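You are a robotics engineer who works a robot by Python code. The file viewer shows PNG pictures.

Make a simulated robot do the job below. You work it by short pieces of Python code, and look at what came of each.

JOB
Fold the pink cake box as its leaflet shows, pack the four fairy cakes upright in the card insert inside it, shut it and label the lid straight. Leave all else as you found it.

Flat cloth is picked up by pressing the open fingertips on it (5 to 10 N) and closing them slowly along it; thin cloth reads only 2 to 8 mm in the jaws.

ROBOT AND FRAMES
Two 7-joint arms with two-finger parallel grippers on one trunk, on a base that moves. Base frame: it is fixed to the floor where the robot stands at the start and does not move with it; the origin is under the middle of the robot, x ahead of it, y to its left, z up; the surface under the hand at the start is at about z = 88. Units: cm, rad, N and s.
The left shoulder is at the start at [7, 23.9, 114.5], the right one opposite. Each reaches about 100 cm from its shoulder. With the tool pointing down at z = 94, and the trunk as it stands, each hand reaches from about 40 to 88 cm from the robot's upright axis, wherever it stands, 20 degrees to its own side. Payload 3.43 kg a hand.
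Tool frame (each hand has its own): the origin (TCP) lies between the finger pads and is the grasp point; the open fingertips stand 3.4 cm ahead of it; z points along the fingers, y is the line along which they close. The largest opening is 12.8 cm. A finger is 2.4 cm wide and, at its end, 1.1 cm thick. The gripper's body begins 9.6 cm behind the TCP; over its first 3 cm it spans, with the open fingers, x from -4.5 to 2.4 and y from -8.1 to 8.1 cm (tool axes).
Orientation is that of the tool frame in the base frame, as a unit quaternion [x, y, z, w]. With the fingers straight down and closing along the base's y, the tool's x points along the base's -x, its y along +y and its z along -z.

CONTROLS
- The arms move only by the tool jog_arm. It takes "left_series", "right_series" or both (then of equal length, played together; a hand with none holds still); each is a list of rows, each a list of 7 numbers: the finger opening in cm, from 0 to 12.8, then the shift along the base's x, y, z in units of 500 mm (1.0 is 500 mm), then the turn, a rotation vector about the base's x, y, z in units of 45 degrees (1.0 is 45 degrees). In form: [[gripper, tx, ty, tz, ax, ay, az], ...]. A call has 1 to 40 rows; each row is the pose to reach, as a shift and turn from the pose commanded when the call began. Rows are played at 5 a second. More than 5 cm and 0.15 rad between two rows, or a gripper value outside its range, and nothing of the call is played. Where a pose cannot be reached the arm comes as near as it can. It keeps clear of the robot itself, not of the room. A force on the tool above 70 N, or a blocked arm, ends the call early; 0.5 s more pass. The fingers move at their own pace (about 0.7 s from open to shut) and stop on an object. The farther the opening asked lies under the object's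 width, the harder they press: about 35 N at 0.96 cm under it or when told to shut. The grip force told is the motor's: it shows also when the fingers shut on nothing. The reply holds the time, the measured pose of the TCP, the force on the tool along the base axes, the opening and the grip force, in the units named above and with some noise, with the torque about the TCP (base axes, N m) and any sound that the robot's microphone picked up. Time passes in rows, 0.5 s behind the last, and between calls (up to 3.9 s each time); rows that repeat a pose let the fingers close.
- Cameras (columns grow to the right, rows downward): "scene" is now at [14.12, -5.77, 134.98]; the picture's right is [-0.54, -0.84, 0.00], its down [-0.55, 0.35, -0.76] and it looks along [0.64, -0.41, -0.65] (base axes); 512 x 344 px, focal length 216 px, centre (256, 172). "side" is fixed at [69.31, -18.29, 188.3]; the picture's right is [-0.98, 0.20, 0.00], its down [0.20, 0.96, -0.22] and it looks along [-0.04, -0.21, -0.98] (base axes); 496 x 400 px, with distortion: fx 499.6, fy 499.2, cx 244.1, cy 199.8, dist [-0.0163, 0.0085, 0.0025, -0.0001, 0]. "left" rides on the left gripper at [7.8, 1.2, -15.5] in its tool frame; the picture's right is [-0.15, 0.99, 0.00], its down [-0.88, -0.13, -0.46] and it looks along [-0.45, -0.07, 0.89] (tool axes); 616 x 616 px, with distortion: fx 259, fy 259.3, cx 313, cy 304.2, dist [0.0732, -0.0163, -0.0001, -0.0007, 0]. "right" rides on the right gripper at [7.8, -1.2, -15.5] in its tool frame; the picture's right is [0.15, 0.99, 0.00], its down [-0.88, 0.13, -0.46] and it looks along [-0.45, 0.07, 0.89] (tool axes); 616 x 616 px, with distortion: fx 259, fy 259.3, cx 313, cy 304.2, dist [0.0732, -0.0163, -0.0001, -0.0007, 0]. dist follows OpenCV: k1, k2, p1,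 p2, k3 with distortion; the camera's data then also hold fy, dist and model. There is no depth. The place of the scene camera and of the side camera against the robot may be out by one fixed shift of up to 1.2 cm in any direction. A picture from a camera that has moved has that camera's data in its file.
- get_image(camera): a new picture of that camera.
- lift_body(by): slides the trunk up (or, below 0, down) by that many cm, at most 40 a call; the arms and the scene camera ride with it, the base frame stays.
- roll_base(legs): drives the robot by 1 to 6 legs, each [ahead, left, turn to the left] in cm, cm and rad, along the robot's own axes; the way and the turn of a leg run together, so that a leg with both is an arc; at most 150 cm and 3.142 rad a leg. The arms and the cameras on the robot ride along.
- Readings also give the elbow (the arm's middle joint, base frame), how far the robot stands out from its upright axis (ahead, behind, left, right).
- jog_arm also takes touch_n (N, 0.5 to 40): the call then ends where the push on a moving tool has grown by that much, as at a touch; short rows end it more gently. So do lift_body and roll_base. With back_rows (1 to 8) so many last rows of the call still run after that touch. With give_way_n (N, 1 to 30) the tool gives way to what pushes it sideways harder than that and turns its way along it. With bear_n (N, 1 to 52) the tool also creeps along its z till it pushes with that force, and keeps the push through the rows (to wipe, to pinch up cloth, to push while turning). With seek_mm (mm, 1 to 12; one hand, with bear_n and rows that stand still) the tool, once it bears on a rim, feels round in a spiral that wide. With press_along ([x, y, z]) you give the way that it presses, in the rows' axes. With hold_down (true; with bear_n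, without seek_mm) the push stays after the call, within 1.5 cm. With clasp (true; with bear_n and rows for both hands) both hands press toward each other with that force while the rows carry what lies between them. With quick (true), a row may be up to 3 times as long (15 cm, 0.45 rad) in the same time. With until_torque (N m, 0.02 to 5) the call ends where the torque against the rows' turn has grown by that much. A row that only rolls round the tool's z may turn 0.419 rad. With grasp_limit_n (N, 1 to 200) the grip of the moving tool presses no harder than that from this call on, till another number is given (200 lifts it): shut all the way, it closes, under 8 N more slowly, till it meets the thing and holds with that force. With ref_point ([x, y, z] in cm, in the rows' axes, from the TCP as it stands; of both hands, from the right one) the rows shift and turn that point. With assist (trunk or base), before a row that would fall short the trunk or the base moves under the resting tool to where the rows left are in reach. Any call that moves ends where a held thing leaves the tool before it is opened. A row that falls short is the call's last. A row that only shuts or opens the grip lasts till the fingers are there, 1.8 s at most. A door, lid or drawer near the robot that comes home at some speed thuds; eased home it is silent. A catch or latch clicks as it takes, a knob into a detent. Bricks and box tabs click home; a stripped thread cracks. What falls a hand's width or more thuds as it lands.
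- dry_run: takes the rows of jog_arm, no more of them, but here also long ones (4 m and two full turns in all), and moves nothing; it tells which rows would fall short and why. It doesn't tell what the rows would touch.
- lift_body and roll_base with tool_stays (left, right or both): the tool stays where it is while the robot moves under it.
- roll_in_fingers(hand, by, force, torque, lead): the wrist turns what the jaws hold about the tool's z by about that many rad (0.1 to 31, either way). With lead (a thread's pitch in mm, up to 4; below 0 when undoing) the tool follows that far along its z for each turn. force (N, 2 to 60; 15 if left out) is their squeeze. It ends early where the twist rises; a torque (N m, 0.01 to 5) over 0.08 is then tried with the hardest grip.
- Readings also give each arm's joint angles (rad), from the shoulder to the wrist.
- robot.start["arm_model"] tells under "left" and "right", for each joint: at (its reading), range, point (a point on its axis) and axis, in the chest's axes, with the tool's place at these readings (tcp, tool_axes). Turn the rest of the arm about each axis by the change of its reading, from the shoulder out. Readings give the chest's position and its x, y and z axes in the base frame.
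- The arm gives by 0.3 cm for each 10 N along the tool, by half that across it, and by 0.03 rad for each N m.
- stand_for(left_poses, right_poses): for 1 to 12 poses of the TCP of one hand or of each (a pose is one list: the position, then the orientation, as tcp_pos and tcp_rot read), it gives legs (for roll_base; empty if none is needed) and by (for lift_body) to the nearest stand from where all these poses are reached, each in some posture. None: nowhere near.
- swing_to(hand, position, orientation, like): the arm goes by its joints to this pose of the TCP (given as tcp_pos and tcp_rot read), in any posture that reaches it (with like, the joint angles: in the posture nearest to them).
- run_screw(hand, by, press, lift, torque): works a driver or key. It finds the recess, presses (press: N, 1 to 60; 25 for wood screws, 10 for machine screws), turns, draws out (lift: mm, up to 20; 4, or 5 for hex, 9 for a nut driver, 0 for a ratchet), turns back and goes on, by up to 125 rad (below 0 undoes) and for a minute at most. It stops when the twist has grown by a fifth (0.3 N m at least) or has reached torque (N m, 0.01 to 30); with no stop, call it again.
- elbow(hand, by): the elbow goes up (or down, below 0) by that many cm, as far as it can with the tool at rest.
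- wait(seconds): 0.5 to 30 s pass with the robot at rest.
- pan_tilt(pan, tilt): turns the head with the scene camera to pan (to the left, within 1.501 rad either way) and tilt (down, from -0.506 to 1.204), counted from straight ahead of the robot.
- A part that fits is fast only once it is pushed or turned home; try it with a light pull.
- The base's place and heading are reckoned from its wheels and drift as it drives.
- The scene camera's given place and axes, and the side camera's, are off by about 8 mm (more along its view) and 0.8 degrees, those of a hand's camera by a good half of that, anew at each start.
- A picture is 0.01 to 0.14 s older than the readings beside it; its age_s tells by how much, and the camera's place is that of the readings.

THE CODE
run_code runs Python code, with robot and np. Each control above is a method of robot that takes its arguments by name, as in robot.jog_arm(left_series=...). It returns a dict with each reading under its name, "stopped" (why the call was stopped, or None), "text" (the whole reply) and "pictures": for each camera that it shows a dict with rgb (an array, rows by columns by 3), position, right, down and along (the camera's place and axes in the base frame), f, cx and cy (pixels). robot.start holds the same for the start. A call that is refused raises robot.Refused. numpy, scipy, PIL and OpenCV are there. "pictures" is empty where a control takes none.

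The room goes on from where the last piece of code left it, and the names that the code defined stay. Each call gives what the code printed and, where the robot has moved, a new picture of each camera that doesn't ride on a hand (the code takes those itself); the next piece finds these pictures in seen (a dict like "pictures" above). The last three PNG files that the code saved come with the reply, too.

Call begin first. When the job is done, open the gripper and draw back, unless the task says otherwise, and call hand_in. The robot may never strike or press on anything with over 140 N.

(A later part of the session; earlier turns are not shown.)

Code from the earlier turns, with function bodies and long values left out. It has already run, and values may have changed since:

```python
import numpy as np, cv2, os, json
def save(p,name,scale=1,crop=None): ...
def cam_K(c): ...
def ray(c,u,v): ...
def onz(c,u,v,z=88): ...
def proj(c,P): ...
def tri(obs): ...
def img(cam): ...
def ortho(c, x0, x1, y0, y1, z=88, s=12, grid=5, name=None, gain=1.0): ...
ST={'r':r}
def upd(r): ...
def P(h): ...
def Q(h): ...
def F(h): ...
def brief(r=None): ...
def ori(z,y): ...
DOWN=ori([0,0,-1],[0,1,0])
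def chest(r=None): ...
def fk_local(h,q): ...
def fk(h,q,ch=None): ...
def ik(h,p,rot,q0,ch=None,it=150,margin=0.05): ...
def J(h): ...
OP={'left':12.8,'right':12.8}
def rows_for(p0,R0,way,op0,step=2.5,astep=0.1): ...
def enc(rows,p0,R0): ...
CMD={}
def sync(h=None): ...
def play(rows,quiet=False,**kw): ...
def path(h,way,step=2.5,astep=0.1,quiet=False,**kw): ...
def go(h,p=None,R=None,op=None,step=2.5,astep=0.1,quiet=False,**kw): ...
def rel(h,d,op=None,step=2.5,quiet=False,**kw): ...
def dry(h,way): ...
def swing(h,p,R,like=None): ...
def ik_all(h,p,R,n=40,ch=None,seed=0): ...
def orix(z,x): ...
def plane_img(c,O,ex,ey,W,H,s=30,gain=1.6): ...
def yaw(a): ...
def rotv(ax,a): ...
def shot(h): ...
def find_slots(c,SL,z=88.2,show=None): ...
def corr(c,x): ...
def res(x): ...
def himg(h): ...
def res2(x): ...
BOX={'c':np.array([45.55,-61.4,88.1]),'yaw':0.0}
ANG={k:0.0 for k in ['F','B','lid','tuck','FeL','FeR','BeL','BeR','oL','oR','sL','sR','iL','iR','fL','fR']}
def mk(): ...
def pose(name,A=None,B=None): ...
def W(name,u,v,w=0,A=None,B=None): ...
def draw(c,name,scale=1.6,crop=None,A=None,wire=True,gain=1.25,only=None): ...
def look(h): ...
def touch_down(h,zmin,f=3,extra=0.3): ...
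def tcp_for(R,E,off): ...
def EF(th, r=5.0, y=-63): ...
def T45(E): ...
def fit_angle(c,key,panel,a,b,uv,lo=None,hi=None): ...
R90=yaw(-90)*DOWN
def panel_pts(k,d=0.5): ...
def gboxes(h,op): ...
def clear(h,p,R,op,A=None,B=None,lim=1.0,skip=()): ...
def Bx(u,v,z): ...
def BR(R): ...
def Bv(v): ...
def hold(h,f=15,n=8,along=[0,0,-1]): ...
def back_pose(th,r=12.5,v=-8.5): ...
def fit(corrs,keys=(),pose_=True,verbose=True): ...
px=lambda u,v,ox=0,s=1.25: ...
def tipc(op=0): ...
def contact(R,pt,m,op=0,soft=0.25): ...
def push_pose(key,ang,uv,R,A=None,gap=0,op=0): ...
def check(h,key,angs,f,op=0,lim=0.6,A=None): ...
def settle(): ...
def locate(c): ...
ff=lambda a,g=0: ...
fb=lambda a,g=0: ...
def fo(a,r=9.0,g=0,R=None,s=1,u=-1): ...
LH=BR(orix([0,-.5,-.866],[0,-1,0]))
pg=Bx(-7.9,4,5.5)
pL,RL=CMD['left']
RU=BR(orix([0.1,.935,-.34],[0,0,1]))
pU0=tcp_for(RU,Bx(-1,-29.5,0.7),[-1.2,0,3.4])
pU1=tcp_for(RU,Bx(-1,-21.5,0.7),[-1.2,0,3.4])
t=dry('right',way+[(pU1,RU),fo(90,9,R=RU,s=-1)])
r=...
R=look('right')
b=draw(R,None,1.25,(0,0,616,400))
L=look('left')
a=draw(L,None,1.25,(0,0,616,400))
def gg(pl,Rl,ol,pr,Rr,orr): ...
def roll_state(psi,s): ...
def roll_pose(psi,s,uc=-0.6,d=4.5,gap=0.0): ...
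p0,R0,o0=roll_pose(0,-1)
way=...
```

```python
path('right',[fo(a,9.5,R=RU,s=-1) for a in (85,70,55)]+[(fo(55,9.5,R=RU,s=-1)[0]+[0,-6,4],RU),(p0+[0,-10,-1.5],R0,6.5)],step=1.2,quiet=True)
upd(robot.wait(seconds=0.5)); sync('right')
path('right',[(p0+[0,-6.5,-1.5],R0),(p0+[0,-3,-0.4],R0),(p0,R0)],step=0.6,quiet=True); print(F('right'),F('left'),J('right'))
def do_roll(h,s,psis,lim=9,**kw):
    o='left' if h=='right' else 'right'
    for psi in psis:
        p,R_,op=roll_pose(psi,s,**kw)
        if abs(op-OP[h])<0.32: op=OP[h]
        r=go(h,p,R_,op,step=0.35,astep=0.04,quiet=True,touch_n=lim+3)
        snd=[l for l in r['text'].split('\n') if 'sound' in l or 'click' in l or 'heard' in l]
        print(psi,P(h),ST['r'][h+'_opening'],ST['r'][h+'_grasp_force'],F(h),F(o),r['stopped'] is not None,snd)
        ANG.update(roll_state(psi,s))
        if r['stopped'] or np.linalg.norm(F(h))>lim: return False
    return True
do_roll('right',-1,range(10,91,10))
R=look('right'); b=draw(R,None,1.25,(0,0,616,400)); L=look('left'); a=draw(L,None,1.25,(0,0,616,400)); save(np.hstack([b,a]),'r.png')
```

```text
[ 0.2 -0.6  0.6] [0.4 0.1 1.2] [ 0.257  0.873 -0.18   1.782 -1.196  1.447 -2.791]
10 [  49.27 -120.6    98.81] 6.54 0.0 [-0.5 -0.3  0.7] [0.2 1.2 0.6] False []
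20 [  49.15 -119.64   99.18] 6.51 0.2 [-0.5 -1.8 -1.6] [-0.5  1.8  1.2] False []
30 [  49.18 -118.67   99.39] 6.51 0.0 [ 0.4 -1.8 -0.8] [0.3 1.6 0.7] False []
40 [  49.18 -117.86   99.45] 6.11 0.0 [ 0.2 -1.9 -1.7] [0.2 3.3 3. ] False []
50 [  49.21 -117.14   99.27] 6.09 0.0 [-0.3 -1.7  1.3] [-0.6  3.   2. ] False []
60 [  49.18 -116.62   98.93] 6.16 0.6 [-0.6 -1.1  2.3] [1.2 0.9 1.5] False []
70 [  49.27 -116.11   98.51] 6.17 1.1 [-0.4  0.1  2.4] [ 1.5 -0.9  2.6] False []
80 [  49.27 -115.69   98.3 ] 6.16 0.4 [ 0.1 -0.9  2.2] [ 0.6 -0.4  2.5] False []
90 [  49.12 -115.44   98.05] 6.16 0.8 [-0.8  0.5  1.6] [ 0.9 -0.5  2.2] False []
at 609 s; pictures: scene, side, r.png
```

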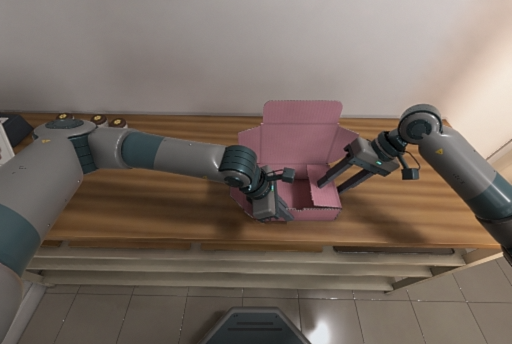

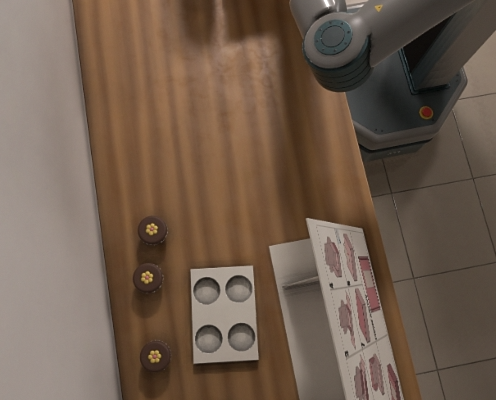

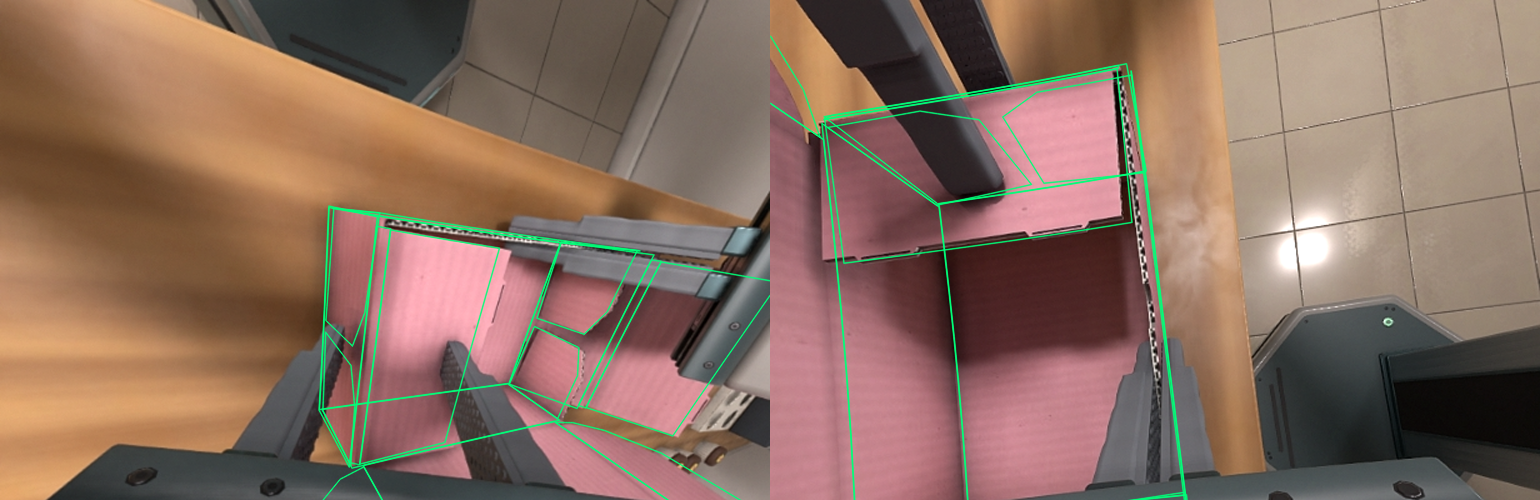

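```python
ok=do_roll('right',-1,[100,110,120,130,140,150,158,165])
R=look('right'); b=draw(R,None,1.25,(0,0,616,400)); L=look('left'); a=draw(L,None,1.25,(0,0,616,400)); save(np.hstack([b,a]),'r.png')
```

```text
100 [  49.33 -115.07   97.38] 5.66 0.9 [-0.4  0.8  1.7] [ 0.  -0.1  2.7] False []
110 [  49.17 -114.92   96.98] 5.66 0.7 [0.3 0.  2.7] [0.8 0.1 2. ] False []
120 [  49.22 -114.75   96.56] 4.99 0.0 [0.7 0.7 1.9] [ 0.7 -0.9  3.6] False []
130 [  49.28 -114.78   96.08] 4.51 1.0 [0.8 1.4 2.2] [-0.3 -0.1  2.3] False []
140 [  49.16 -114.77   95.64] 3.93 0.8 [-0.2  2.3  3.3] [-0.7 -1.4  2.2] False []
150 [  49.26 -115.01   95.26] 3.25 1.0 [1.4 0.9 3.4] [-0.2 -0.6  2.5] False []
158 [  49.23 -115.13   94.85] 2.72 0.8 [1.3 0.8 2.2] [0.1 0.1 1.8] False []
165 [  49.18 -115.3    94.8 ] 2.28 2.1 [0.  4.4 5.4] [ 0.  -3.3  2.5] False []
at 618 s; pictures: scene, side, r.png
```

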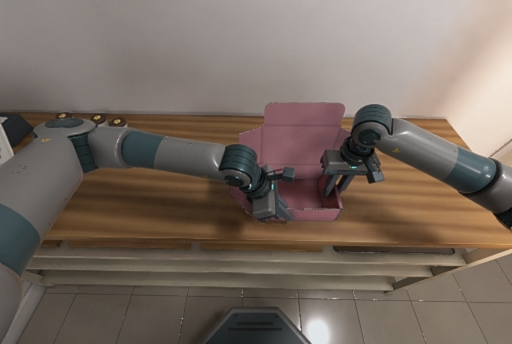

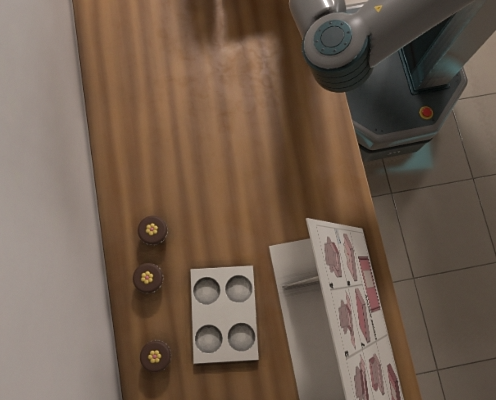

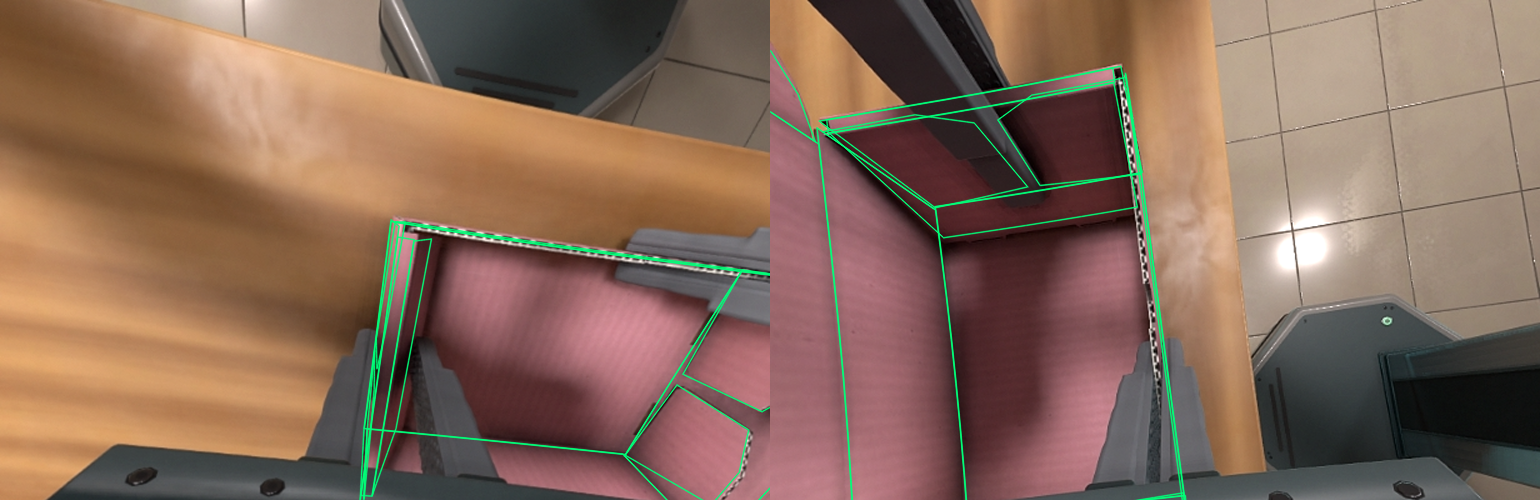

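```python
def snd(r): return [l for l in r['text'].split('\n') if not l.startswith(('time','left_','right_','trunk','robot x','stands out','chest','head pan','left j','right j'))]
h='right'
for psi in (170,175,180):
    p,R_,op=roll_pose(psi,-1); p[2]=CMD[h][0][2]+(0.05 if F(h)[2]>4 else 0)
    r=path(h,[(p,R_,op)]*3,step=0.2,astep=0.04,quiet=True); print(psi,P(h),r['right_opening'],r['right_grasp_force'],F(h),F('left'),snd(r))
    if np.linalg.norm(F(h))>18: break
ANG.update(roll_state(180,-1))
R=look('right'); b=draw(R,None,1.25,(0,0,616,400),wire=False); L=look('left'); a=draw(L,None,2.5,(0,0,308,200),wire=False,gain=1.8); save(np.hstack([b,a]),'r.png')
```

```text
170 [  49.16 -115.34   94.79] 2.13 10.4 [0.1 6.9 3.3] [ 1.4 -5.5  2.1] []
175 [  49.15 -115.43   94.86] 2.09 22.6 [-0.7 10.   1.6] [ 1.1 -6.8  2. ] []
180 [  49.09 -115.43   94.68] 2.06 33.7 [-1.2 10.   1.8] [  0.4 -10.2   2.5] []
at 621 s; pictures: scene, side, r.png
```

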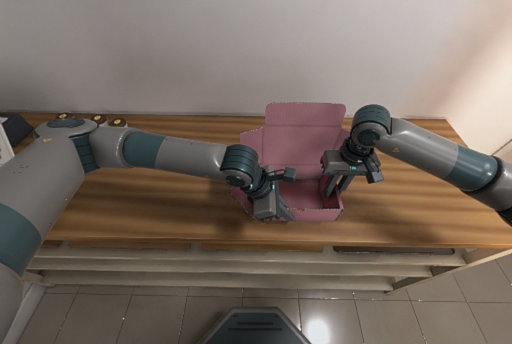

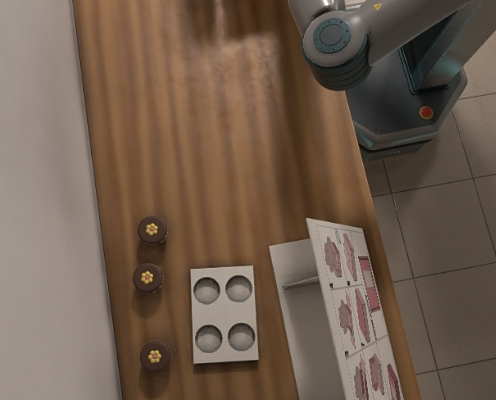

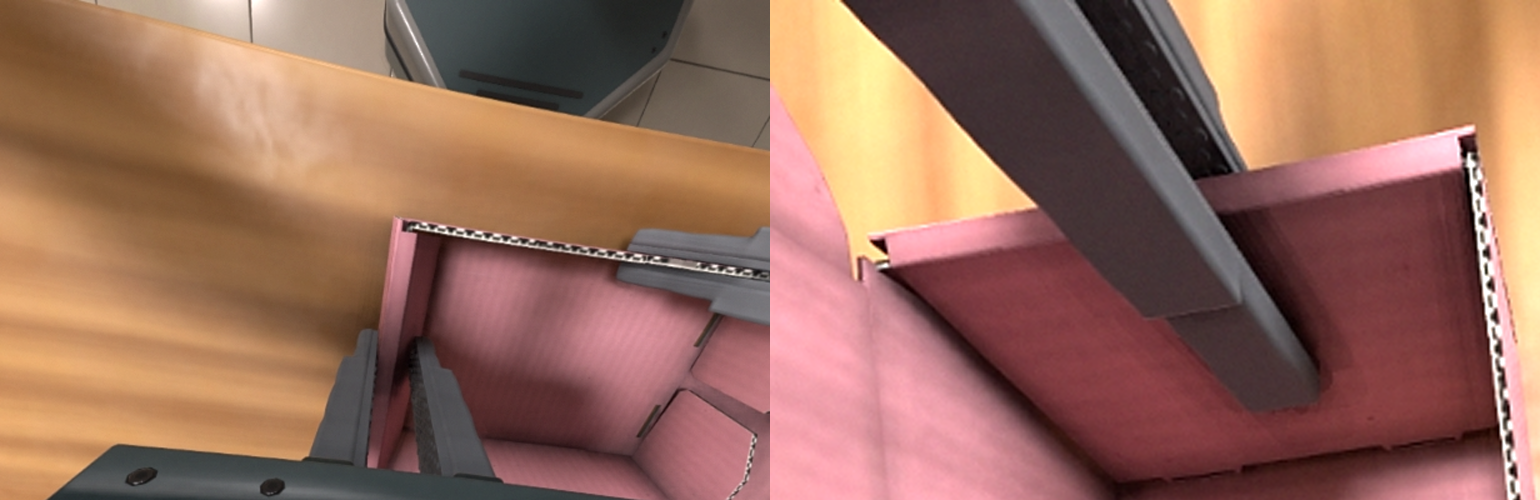

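```python
yo=-116.46
p=CMD['right'][0].copy(); x=p[0]
path('right',[([x,yo+1.2,p[2]],None,2.4)]*2+[([x,yo+1.6,p[2]],None,3.2)]*3,quiet=True); print(P('right'),F('right'),ST['r']['right_opening'])
r=go('right',[x,yo+1.6,91.6],step=0.25,quiet=True,touch_n=7); print(P('right'),F('right'),F('left'),r['stopped'],r['right_grasp_force'])
R=look('right'); b=draw(R,None,1.25,(0,0,616,400),wire=False); L=look('left'); a=draw(L,None,2.5,(30,30,338,230),wire=False,gain=1.8); save(np.hstack([b,a]),'r.png')
```

```text
[  49.09 -114.73   94.77] [1.3 1.4 0.4] 3.2
[  49.11 -114.74   92.01] [ 0.5  1.1 -0.9] [-0.3 -1.3  1. ] stopped in row 12 (right hand): the force on the tool changed by as much as was asked; the commanded pose now lies on the row's line, as far along as the tool got 0.8
at 627 s; pictures: scene, side, r.png
```

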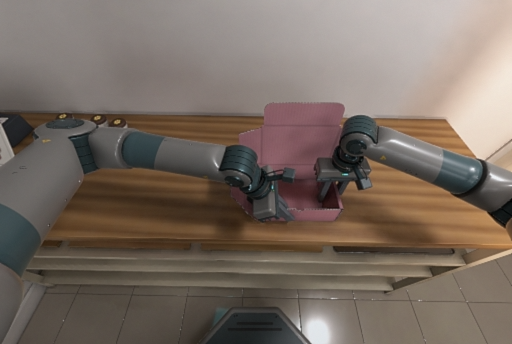

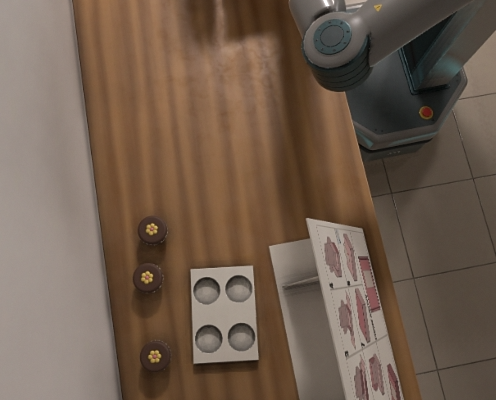

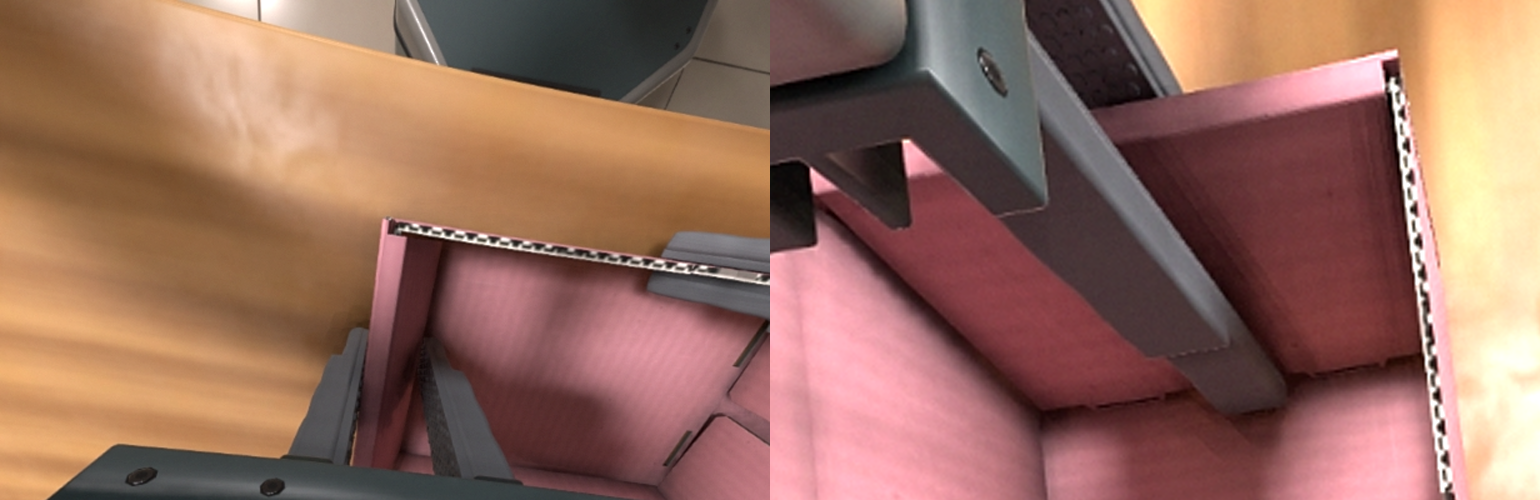

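```python
sync('right'); z=P('right')[2]+0.1; x=P('right')[0]
def squeeze(h,s,yo,z,x,ops):
    for op in ops:
        act=max(op,ST['r'][h+'_opening']-0.45)
        r=path(h,[([x,yo-s*act/2,z],None,op)]*3,quiet=True)
        print(op,P(h),r[h+'_opening'],r[h+'_grasp_force'],F(h),snd(r))
        if np.linalg.norm(F(h))>18: break
squeeze('right',-1,-116.42,z,x,[2.85,2.5,2.15,1.8,1.45,1.1,0.7,0.3])
R=look('right'); b=draw(R,None,1.25,(0,0,616,400),wire=False); L=look('left'); a=draw(L,None,2.5,(30,30,338,230),wire=False,gain=1.8); save(np.hstack([b,a]),'r.png')
```

```text
2.85 [  49.13 -114.88   92.06] 2.95 3.9 [-2.7  4.7 -0.2] []
2.5 [  49.15 -115.05   92.22] 2.68 7.1 [-2.2  4.6 -0.2] []
2.15 [  49.28 -115.11   92.21] 2.42 8.5 [-1.4  4.1 -0.2] []
1.8 [  49.18 -115.24   92.32] 2.15 11.5 [-0.7  5.5 -0.7] []
1.45 [  49.16 -115.62   92.26] 1.82 12.4 [-0.8  4.4  0.9] []
1.1 [  49.16 -115.47   92.29] 1.38 11.7 [-0.5  4.8  1.5] []
0.7 [  49.19 -115.74   92.28] 0.98 8.6 [-0.5  4.9  0.1] []
0.3 [  49.15 -116.01   92.24] 0.87 20.5 [-0.9  7.9 -0.6] []
at 634 s; pictures: scene, side, r.png
```

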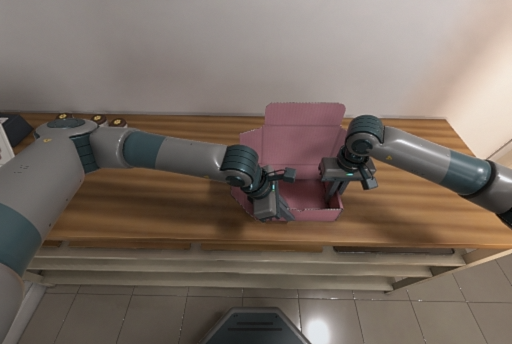

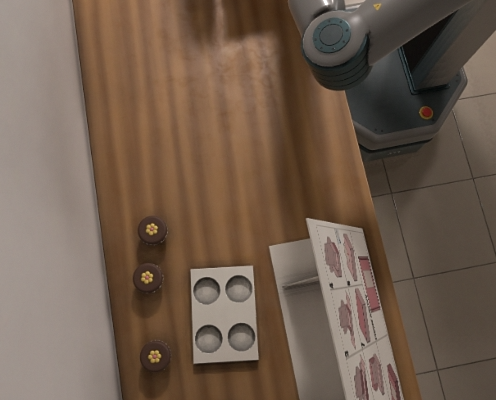

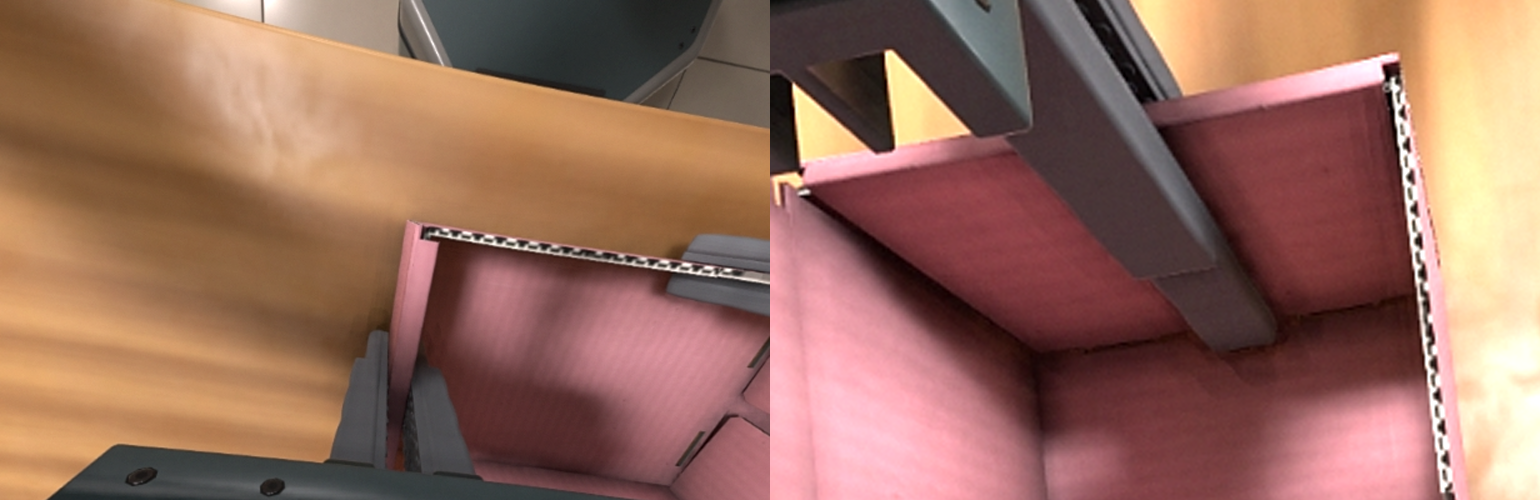

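```python
LOG=[]
_upd=upd
def upd(r):
    s=[l for l in r.get('text','').split('\n') if any(w in l.lower() for w in ('sound','click','heard','thud','crack','microphone'))]
    if s: print('SOUND',r.get('time'),s); LOG.append((r.get('time'),s))
    return _upd(r)
r=path('right',[([x,-115.85,z],None,0)]*4,quiet=True); print(r['text'][-700:])
r=path('right',[([x,-115.6,z],None,1.6)]*3+[([x,-115.3,z],None,3.5)]*4,quiet=True); print(F('right'),r['right_grasp_force'],r['right_opening'])
R=look('right'); b=draw(R,None,1.25,(0,0,616,400),wire=False); L=look('left'); a=draw(L,None,2.5,(30,30,338,230),wire=False,gain=1.8); save(np.hstack([b,a]),'r.png')
```

```text
.09, 116.45]
right_tcp_pos: [49.17, -115.73, 92.15]
right_tcp_rot: [0.0, 1.0, 0.0, -0.001]
right_wrist_force: [-1.2, 1.8, -1.4]
right_mean force: [-0.42, 2.74, -0.93]
right_moment: [-0.02, -0.05, -0.06]
right_opening: 0.87
right_grasp_force: 35.2
right_joint angles: [0.951, 0.806, -1.168, 2.089, -1.97, 1.714, -1.976]
right_elbow: [32.57, -145.01, 112.48]
right joints allow a turn about the tool's z of: [5.061, -1.047]
trunk travel left (down, up): [-78.0, 16.0]
robot x, y, heading: [-0.61, -92.4, -0.006]
stands out: [55.1, 29.9, 43.7, 60.9]
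chest position: [-0.25, -92.41, 129.93]
chest axes: [[1.0, -0.0044, -0.0039], [0.0044, 1.0, 0.0009], [0.0039, -0.0009, 1.0]]
head pan, tilt: [0.0, 0.901]
SOUND 636.3 ['heard: click, click']
[-0.4 -0.5  1.2] 0.1 3.48
at 637 s; pictures: scene, side, r.png
```

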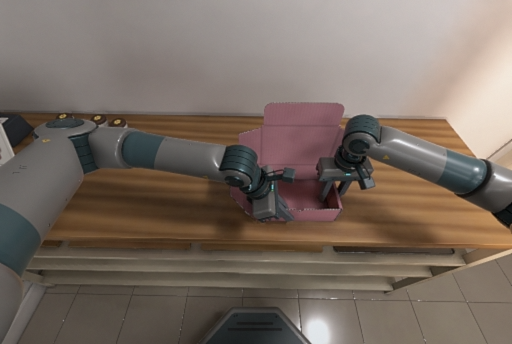

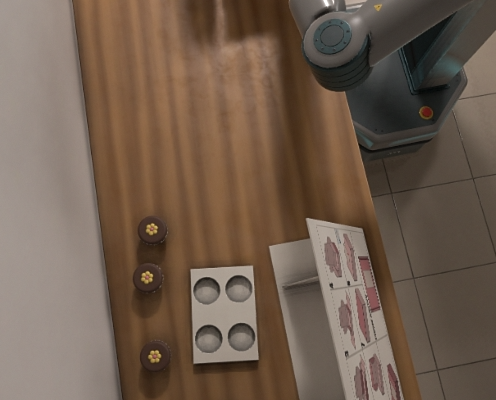

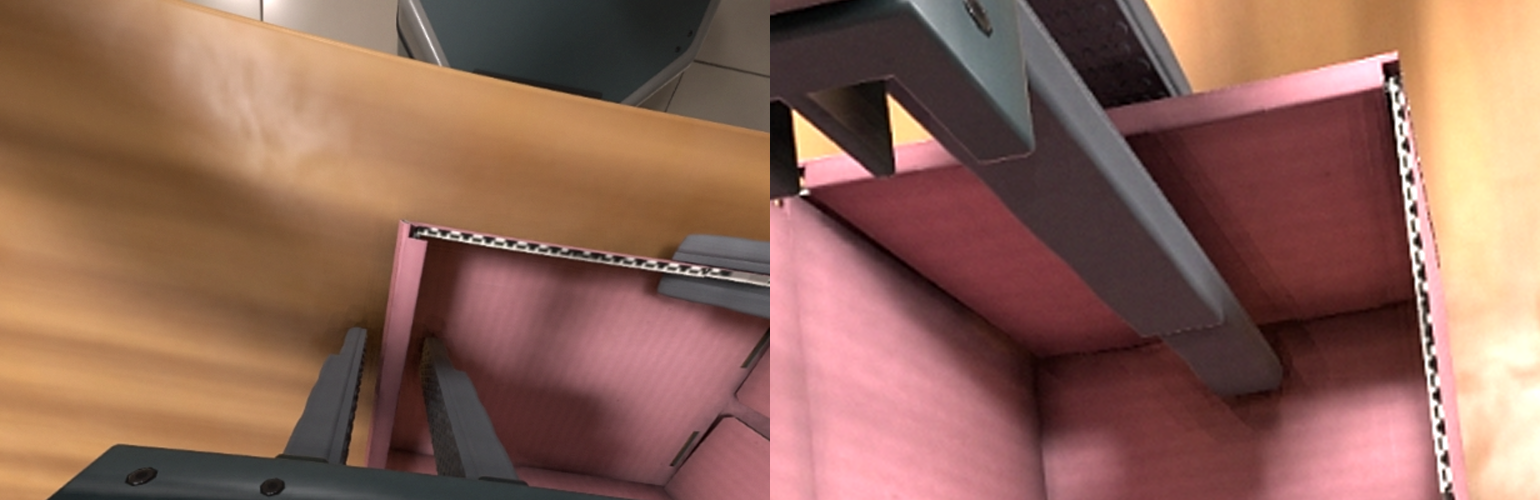

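```python
ANG.update(oR=90,sR=90,iR=90,FeR=90,BeR=90)
path('right',[(CMD['right'][0]+[0,0,13],None),(Bx(-6,-16,19),None)],quiet=True)
go('left',op=3,quiet=True); upd(robot.wait(seconds=0.6))
path('left',[(CMD['left'][0]-LH.apply([0,0,6])+[0,0,3],None),(Bx(-7,10,20),None),(Bx(-4,28,20),None)],quiet=True); settle()
RH=BR(orix([0,.5,-.866],[0,1,0])); pg=Bx(-7.85,-4,5.5)
path('right',[(pg-RH.apply([0,0,14]),RH,3)],quiet=True); settle()
R=look('right'); locate(R); L=look('left'); b=draw(R,None,1.25,(0,0,616,400));  a=draw(L,None,1.25,(0,0,616,400)); save(np.hstack([b,a]),'r.png'); brief()
```

```text
shift only [0] [0.075 0.505]
t 651.2 stopped: None
  left p [ 46.07 -76.66 108.14] z [-0.   -0.51 -0.86] y [-1.  0.  0.] F [0.  1.4 0.5] op 2.96 g 0.1 elb [ 32. -34. 128.] q [ 1.44  1.01 -1.46  2.26 -1.45  1.11 -0.37]
  right p [  41.97 -115.81  105.75] z [-0.    0.5  -0.87] y [ 1. -0. -0.] F [-0.6 -0.2  0.4] op 2.97 g 0.0 elb [  22. -155.  124.] q [ 1.08  1.21 -1.13  2.33 -1.45  1.22 -0.54]
at 651 s; pictures: scene, side, r.png
```

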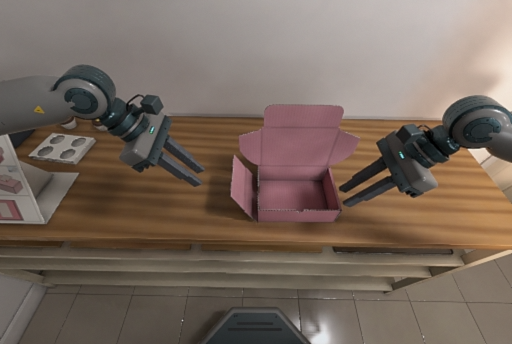

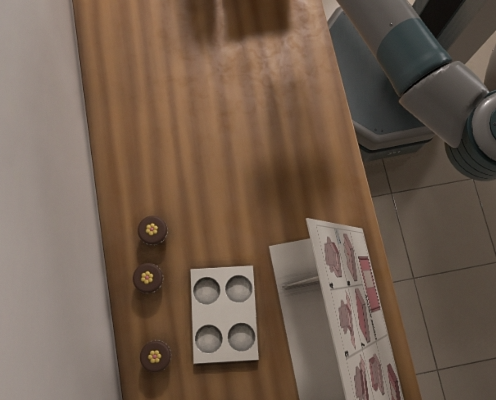

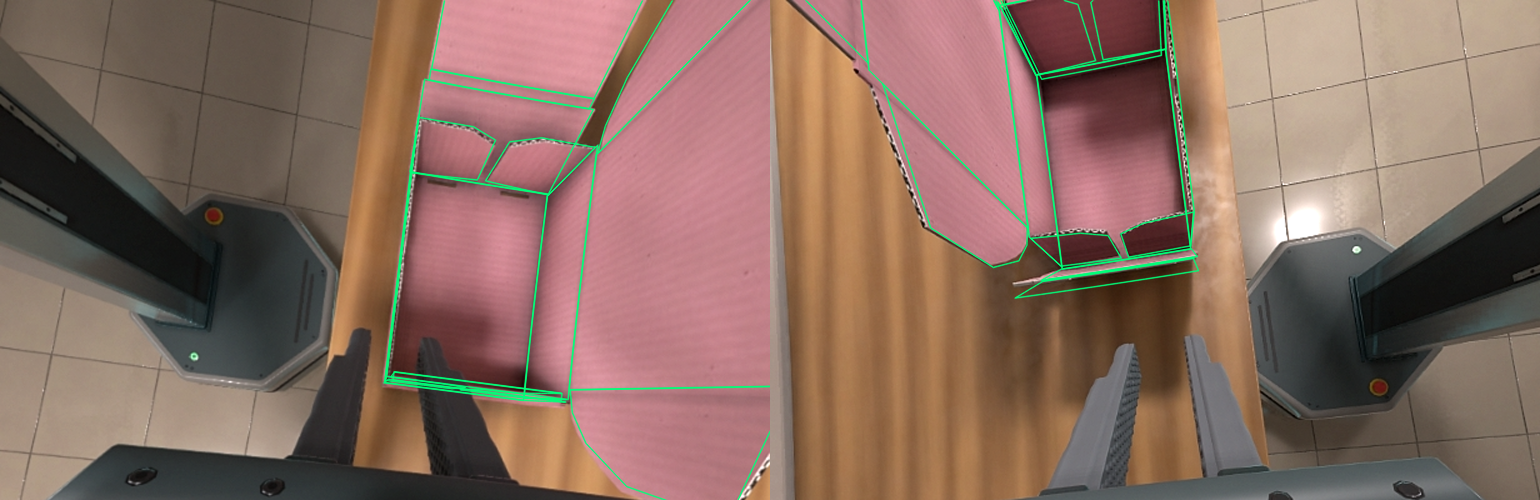

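```python
BOX['c'][1]=-104.5; ANG.update(lid=-1)
pg=Bx(-7.85,-4,5.5)
go('right',pg-RH.apply([0,0,7]),quiet=True); r=go('right',pg,step=1.2,touch_n=5,quiet=True); print(r['stopped'])
go('right',op=0,quiet=True,grasp_limit_n=200); upd(robot.wait(seconds=0.8)); print(ST['r']['right_opening'],ST['r']['right_grasp_force'],F('right'))
p0,R0,o0=roll_pose(0,1)
way=[(p0+[0,12,3],R0,6.5),(p0+[0,10,-1.5],R0,6.5)]
t=dry('left',way+[roll_pose(a,1) for a in range(0,181,30)]); print(t)
if 'every' in t:
    path('left',way,quiet=True); upd(robot.wait(seconds=0.5)); sync('left'); brief()
    path('left',[(p0+[0,6.5,-1.5],R0),(p0+[0,3,-0.4],R0),(p0,R0)],step=0.6,quiet=True); print(F('right'),F('left'),J('left'))
    do_roll('left',1,range(10,91,10))
    R=look('right'); b=draw(R,None,1.25,(0,0,616,400)); L=look('left'); a=draw(L,None,1.25,(0,0,616,400)); save(np.hstack([b,a]),'r.png')
```

```text
None
0.27 34.8 [ 0.4 -0.5  0.9]
every row is in reach
t 661.7 stopped: None
  left p [ 49.24 -78.14  96.88] z [-0.   -0.89 -0.46] y [-0.    0.46 -0.89] F [ 0.6 -0.2 -0.1] op 6.47 g 0.1 elb [ 26. -34. 115.] q [ 0.85  1.02 -1.25  1.94 -1.01  0.72 -2.8 ]
  right p [  41.84 -108.43   93.51] z [-0.    0.49 -0.87] y [ 1. -0. -0.] F [ 0.6 -0.2 -0.1] op 0.27 g 35.1 elb [  27. -151.  115.] q [ 0.91  1.   -1.29  2.27 -1.82  1.09 -0.4 ]
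[-0.1  0.5  0.6] [ 0.2  0.3 -0.4] [ 0.986  0.869 -1.386  2.018 -1.292  0.576 -2.433]
10 [ 49.17 -88.6   98.93] 6.46 0.1 [-0.1  1.  -0.3] [ 0.2 -0.7  1.4] False []
20 [ 49.34 -89.44  99.28] 6.46 0.0 [-0.6  2.4  0.1] [ 1.3 -1.1  0.7] False []
30 [ 49.17 -90.53  99.62] 6.38 0.1 [-0.3  2.7 -0.9] [-0.1 -3.   0.5] False []
40 [ 49.18 -91.4   99.66] 6.11 0.0 [ 0.   2.5 -1.3] [-0.9 -1.1  0. ] False []
50 [ 49.21 -91.97  99.29] 6.09 0.0 [0.6 2.5 1.4] [ 0.1 -2.9  0.5] False []
60 [ 49.17 -92.58  98.97] 6.1 0.0 [-0.1  1.3  1.8] [-0.1 -2.  -1. ] False []
70 [ 49.2  -93.09  98.71] 6.16 0.5 [0.2 0.2 1.7] [-0.7 -0.9 -1. ] False []
80 [ 49.26 -93.44  98.36] 6.16 0.9 [-2.3  0.8  1.9] [ 0.3 -0.6 -0.6] False []
90 [ 49.24 -93.8   97.98] 6.17 0.6 [-1.  -1.5  1.8] [ 0.3 -1.   0.1] False []
at 676 s; pictures: scene, side, r.png
```

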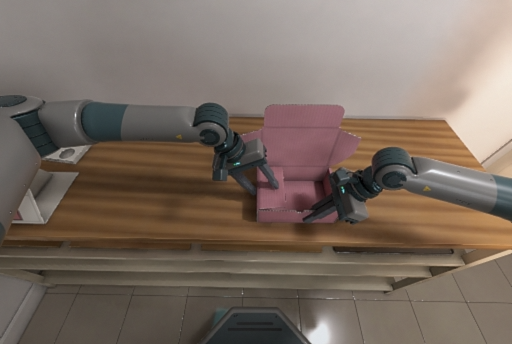

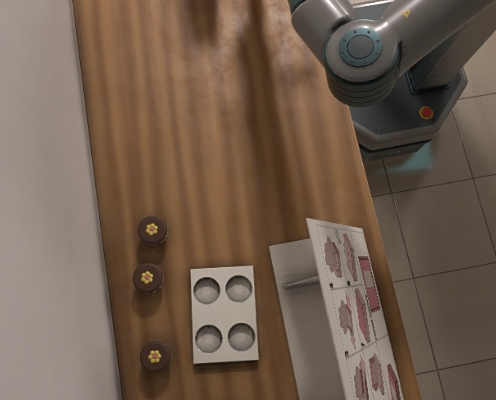

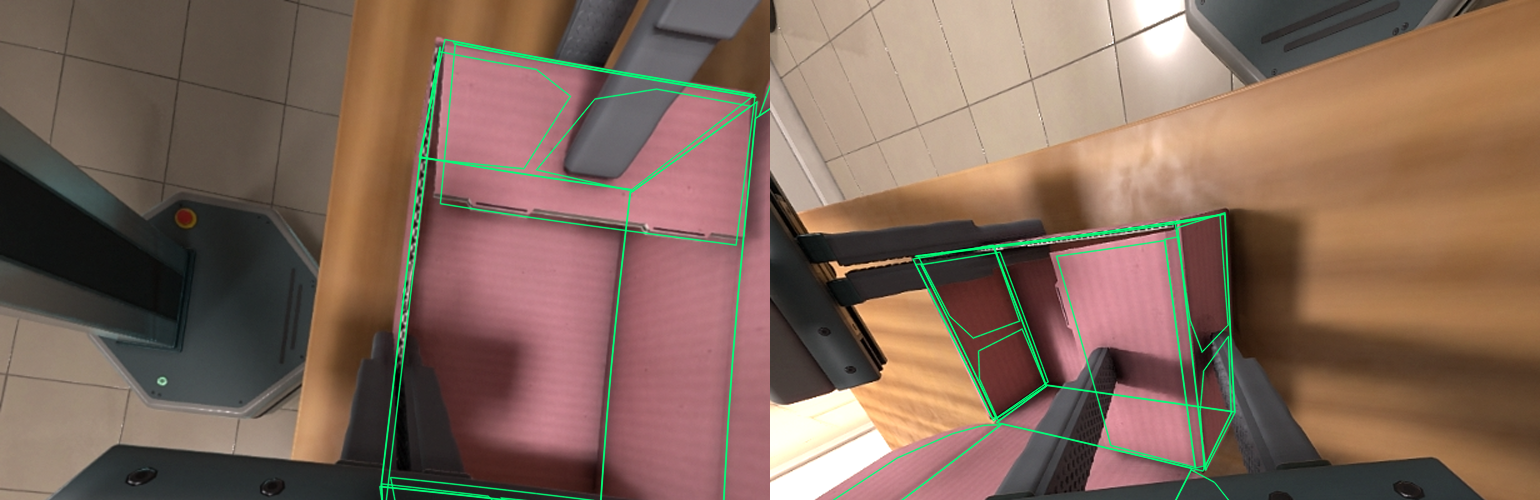

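```python
ok=do_roll('left',1,[100,110,120,130,140,150])
if ok:
    yo=Bx(0,11.72,0)[1]; x=CMD['left'][0][0]
    r=go('left',[x,yo-1.65,CMD['left'][0][2]-0.3],BR(DOWN),3.3,step=0.25,quiet=True)
    r=go('left',[x,yo-1.65,91.4],step=0.25,quiet=True,touch_n=6); print(P('left'),F('left'),F('right'),r['stopped'] is not None,r['left_grasp_force'])
    if P('left')[2]<92.4:
        z=P('left')[2]+0.15
        squeeze('left',1,yo-0.05,z,x,[2.9,2.5,2.15,1.8,1.45,1.1,0.7,0.3])
L=look('left'); b=draw(L,None,1.25,(0,0,616,400),wire=False); R=look('right'); a=draw(R,None,2.5,(308,10,616,210),wire=False,gain=1.5); save(np.hstack([b,a]),'r.png')
```

```text
100 [ 49.22 -94.12  97.44] 5.66 0.0 [-1.4  0.4  2.3] [ 0.7 -0.7  0.3] False []
110 [ 49.35 -94.18  96.91] 5.66 0.0 [0.6 1.1 1.9] [-0.6 -1.1 -1.2] False []
120 [ 49.3  -94.43  96.57] 4.95 0.4 [0.4 0.8 2.5] [ 0.1 -1.   0.4] False []
130 [ 49.27 -94.47  95.96] 4.47 0.2 [-0.5  1.1  2.7] [-1.3 -1.1  0.3] False []
140 [ 49.35 -94.33  95.53] 3.95 1.5 [-0.6 -0.2  2.7] [-0.3 -1.4  0.1] False []
150 [ 49.19 -94.08  95.14] 3.04 1.5 [ 0.8 -0.8  1.2] [0.3 0.1 0. ] True []
at 684 s; pictures: scene, side, r.png
```

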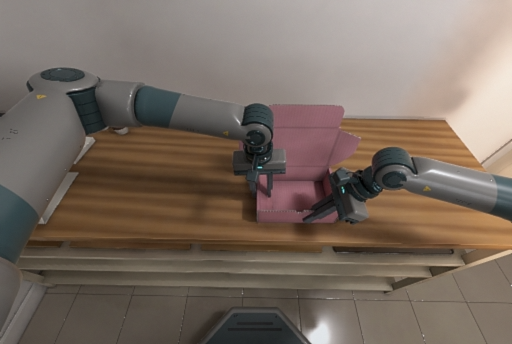

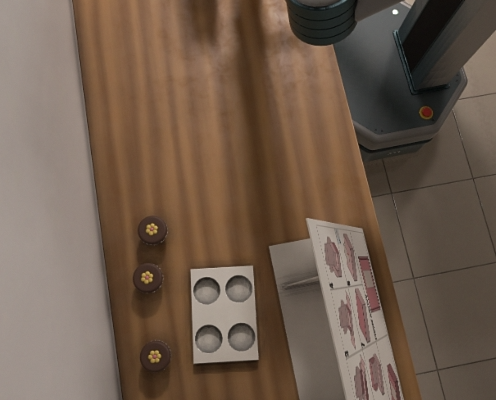

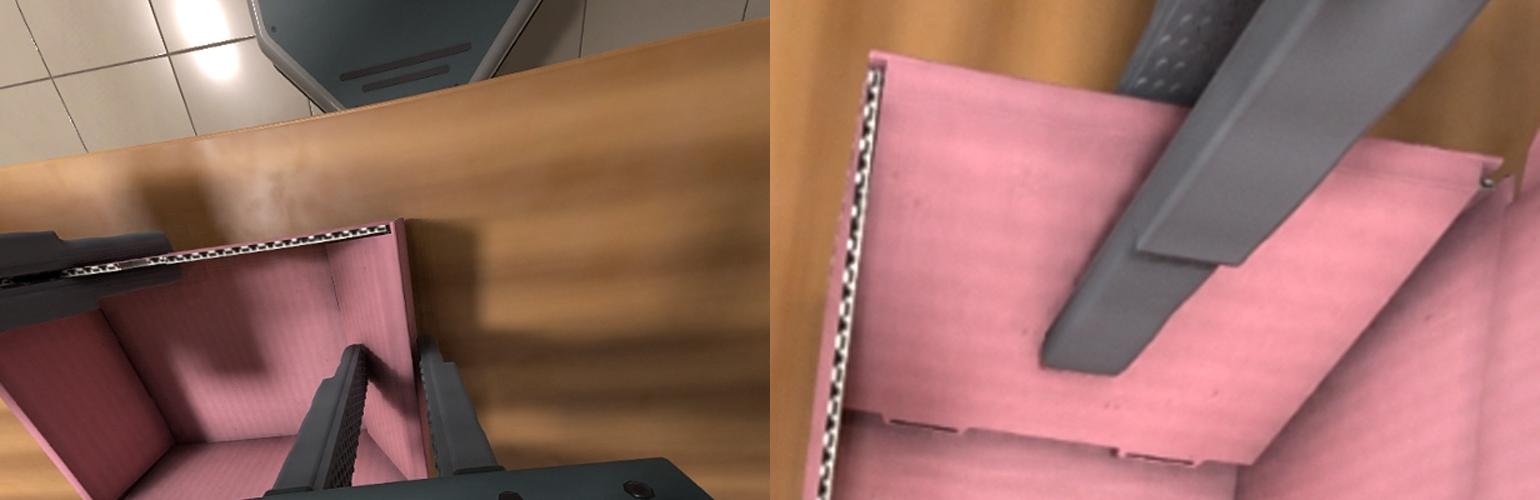

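```python
sync('left'); yo=Bx(0,11.72,0)[1]; x=CMD['left'][0][0]
r=path('left',[([x,yo-1.65,CMD['left'][0][2]],BR(DOWN),3.45)]*3,step=0.25,quiet=True); print(F('left'))
r=go('left',[x,yo-1.65,91.4],step=0.25,quiet=True,touch_n=6); print(P('left'),F('left'),F('right'),r['stopped'] is not None,r['left_grasp_force'])
if P('left')[2]<92.4:
    z=P('left')[2]+0.15
    squeeze('left',1,yo,z,x,[2.9,2.5,2.15,1.8,1.45,1.1,0.7,0.3])
    r=path('left',[([x,yo-0.5,z],None,0)]*4,quiet=True); print(r['left_opening'],r['left_grasp_force'],F('left'))
    if r['left_opening']<1.05:
        r=path('left',[([x,yo-0.7,z],None,1.6)]*3+[([x,yo-1.0,z],None,3.5)]*4,quiet=True)
L=look('left'); b=draw(L,None,1.25,(0,0,616,400),wire=False); R=look('right'); a=draw(R,None,2.5,(308,10,616,210),wire=False,gain=1.3); save(np.hstack([b,a]),'r.png')
```

```text
[-0.6 -1.3  1.5]
[ 49.28 -94.37  91.64] [ 0.3 -1.2  5.8] [0.6 1.5 0.3] False 0.2
2.9 [ 49.33 -94.31  91.72] 3.14 6.7 [ 0.1 -1.4  1.7] []
2.5 [ 49.31 -94.06  91.85] 2.94 13.0 [ 0.8 -1.9  0.1] []
2.15 [ 49.29 -94.04  91.79] 2.6 16.5 [ 0.9 -2.   0.9] []
1.8 [ 49.3  -93.83  91.81] 2.28 16.3 [ 0.3 -1.8  0.6] []
1.45 [ 49.3  -93.52  91.85] 1.75 13.2 [ 0.1 -1.7  1.4] []
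1.1 [ 49.25 -93.28  91.86] 1.43 12.4 [ 0.5 -2.7  0.7] []
0.7 [ 49.16 -93.18  91.82] 0.98 10.1 [ 0.2 -3.8  1. ] []
0.3 [ 49.31 -93.08  91.8 ] 0.87 19.8 [-0.4 -5.3 -0.3] []
0.87 34.8 [-0.7 -2.   2.8]
SOUND 697.0 ['heard: click, click']
at 698 s; pictures: scene, side, r.png
```

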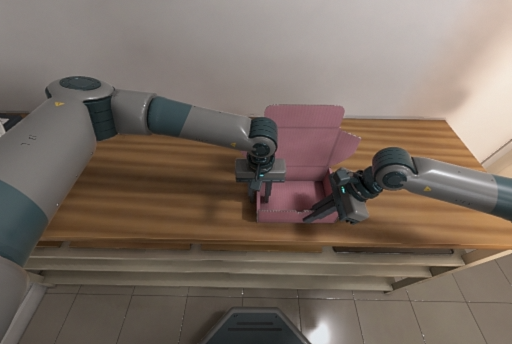

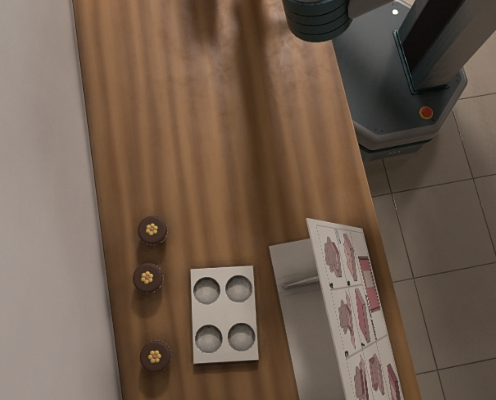

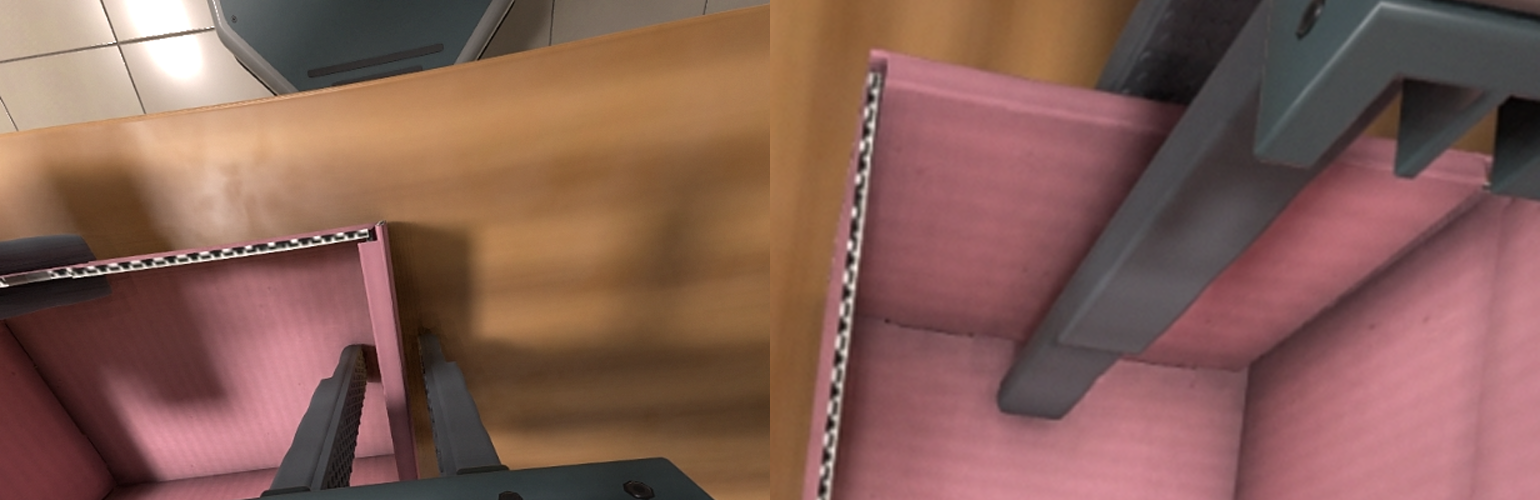

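```python
ANG.update(oL=90,sL=90,iL=90,FeL=90,BeL=90,F=89,B=88.5,lid=-1.5)
path('left',[(CMD['left'][0]+[0,0,14],None),([42,-80,118],None),([46,-50,126],None)],quiet=True)
p0,R0=CMD['right']
way=[(p0+[0.5,2,0.3],None),(p0+[1,32,0.3],None),(p0+[1,32,0],None)]; print(dry('right',way))
path('right',way,step=1.2,quiet=True); BOX['c']=BOX['c']+[1,32,0]
go('right',op=3,quiet=True); upd(robot.wait(seconds=0.6))
path('right',[(CMD['right'][0]-RH.apply([0,0,6])+[0,0,3],None),([42,-88,116],None),([40,-110,122],R90,6)],quiet=True); settle(); brief()
print(ST['r']['trunk travel left (down, up)'])
```

```text
every row is in reach
t 718.4 stopped: None
  left p [ 46.17 -49.91 125.86] z [ 0.  0. -1.] y [-0.  1.  0.] F [-0.7  0.2  0.1] op 3.49 g 0.1 elb [ 22. -29. 137.] q [ 1.9   1.24 -1.42  2.   -1.26  1.94 -2.3 ]
  right p [  39.7  -110.21  121.96] z [ 0.01 -0.   -1.  ] y [1.   0.   0.01] F [ 0.  -0.9 -0.5] op 5.94 g 0.2 elb [  39. -143.  138.] q [ 1.77  0.74 -1.28  2.34 -1.17  1.76  0.09]
[-78.4, 15.6]
at 718 s; pictures: scene, side
```

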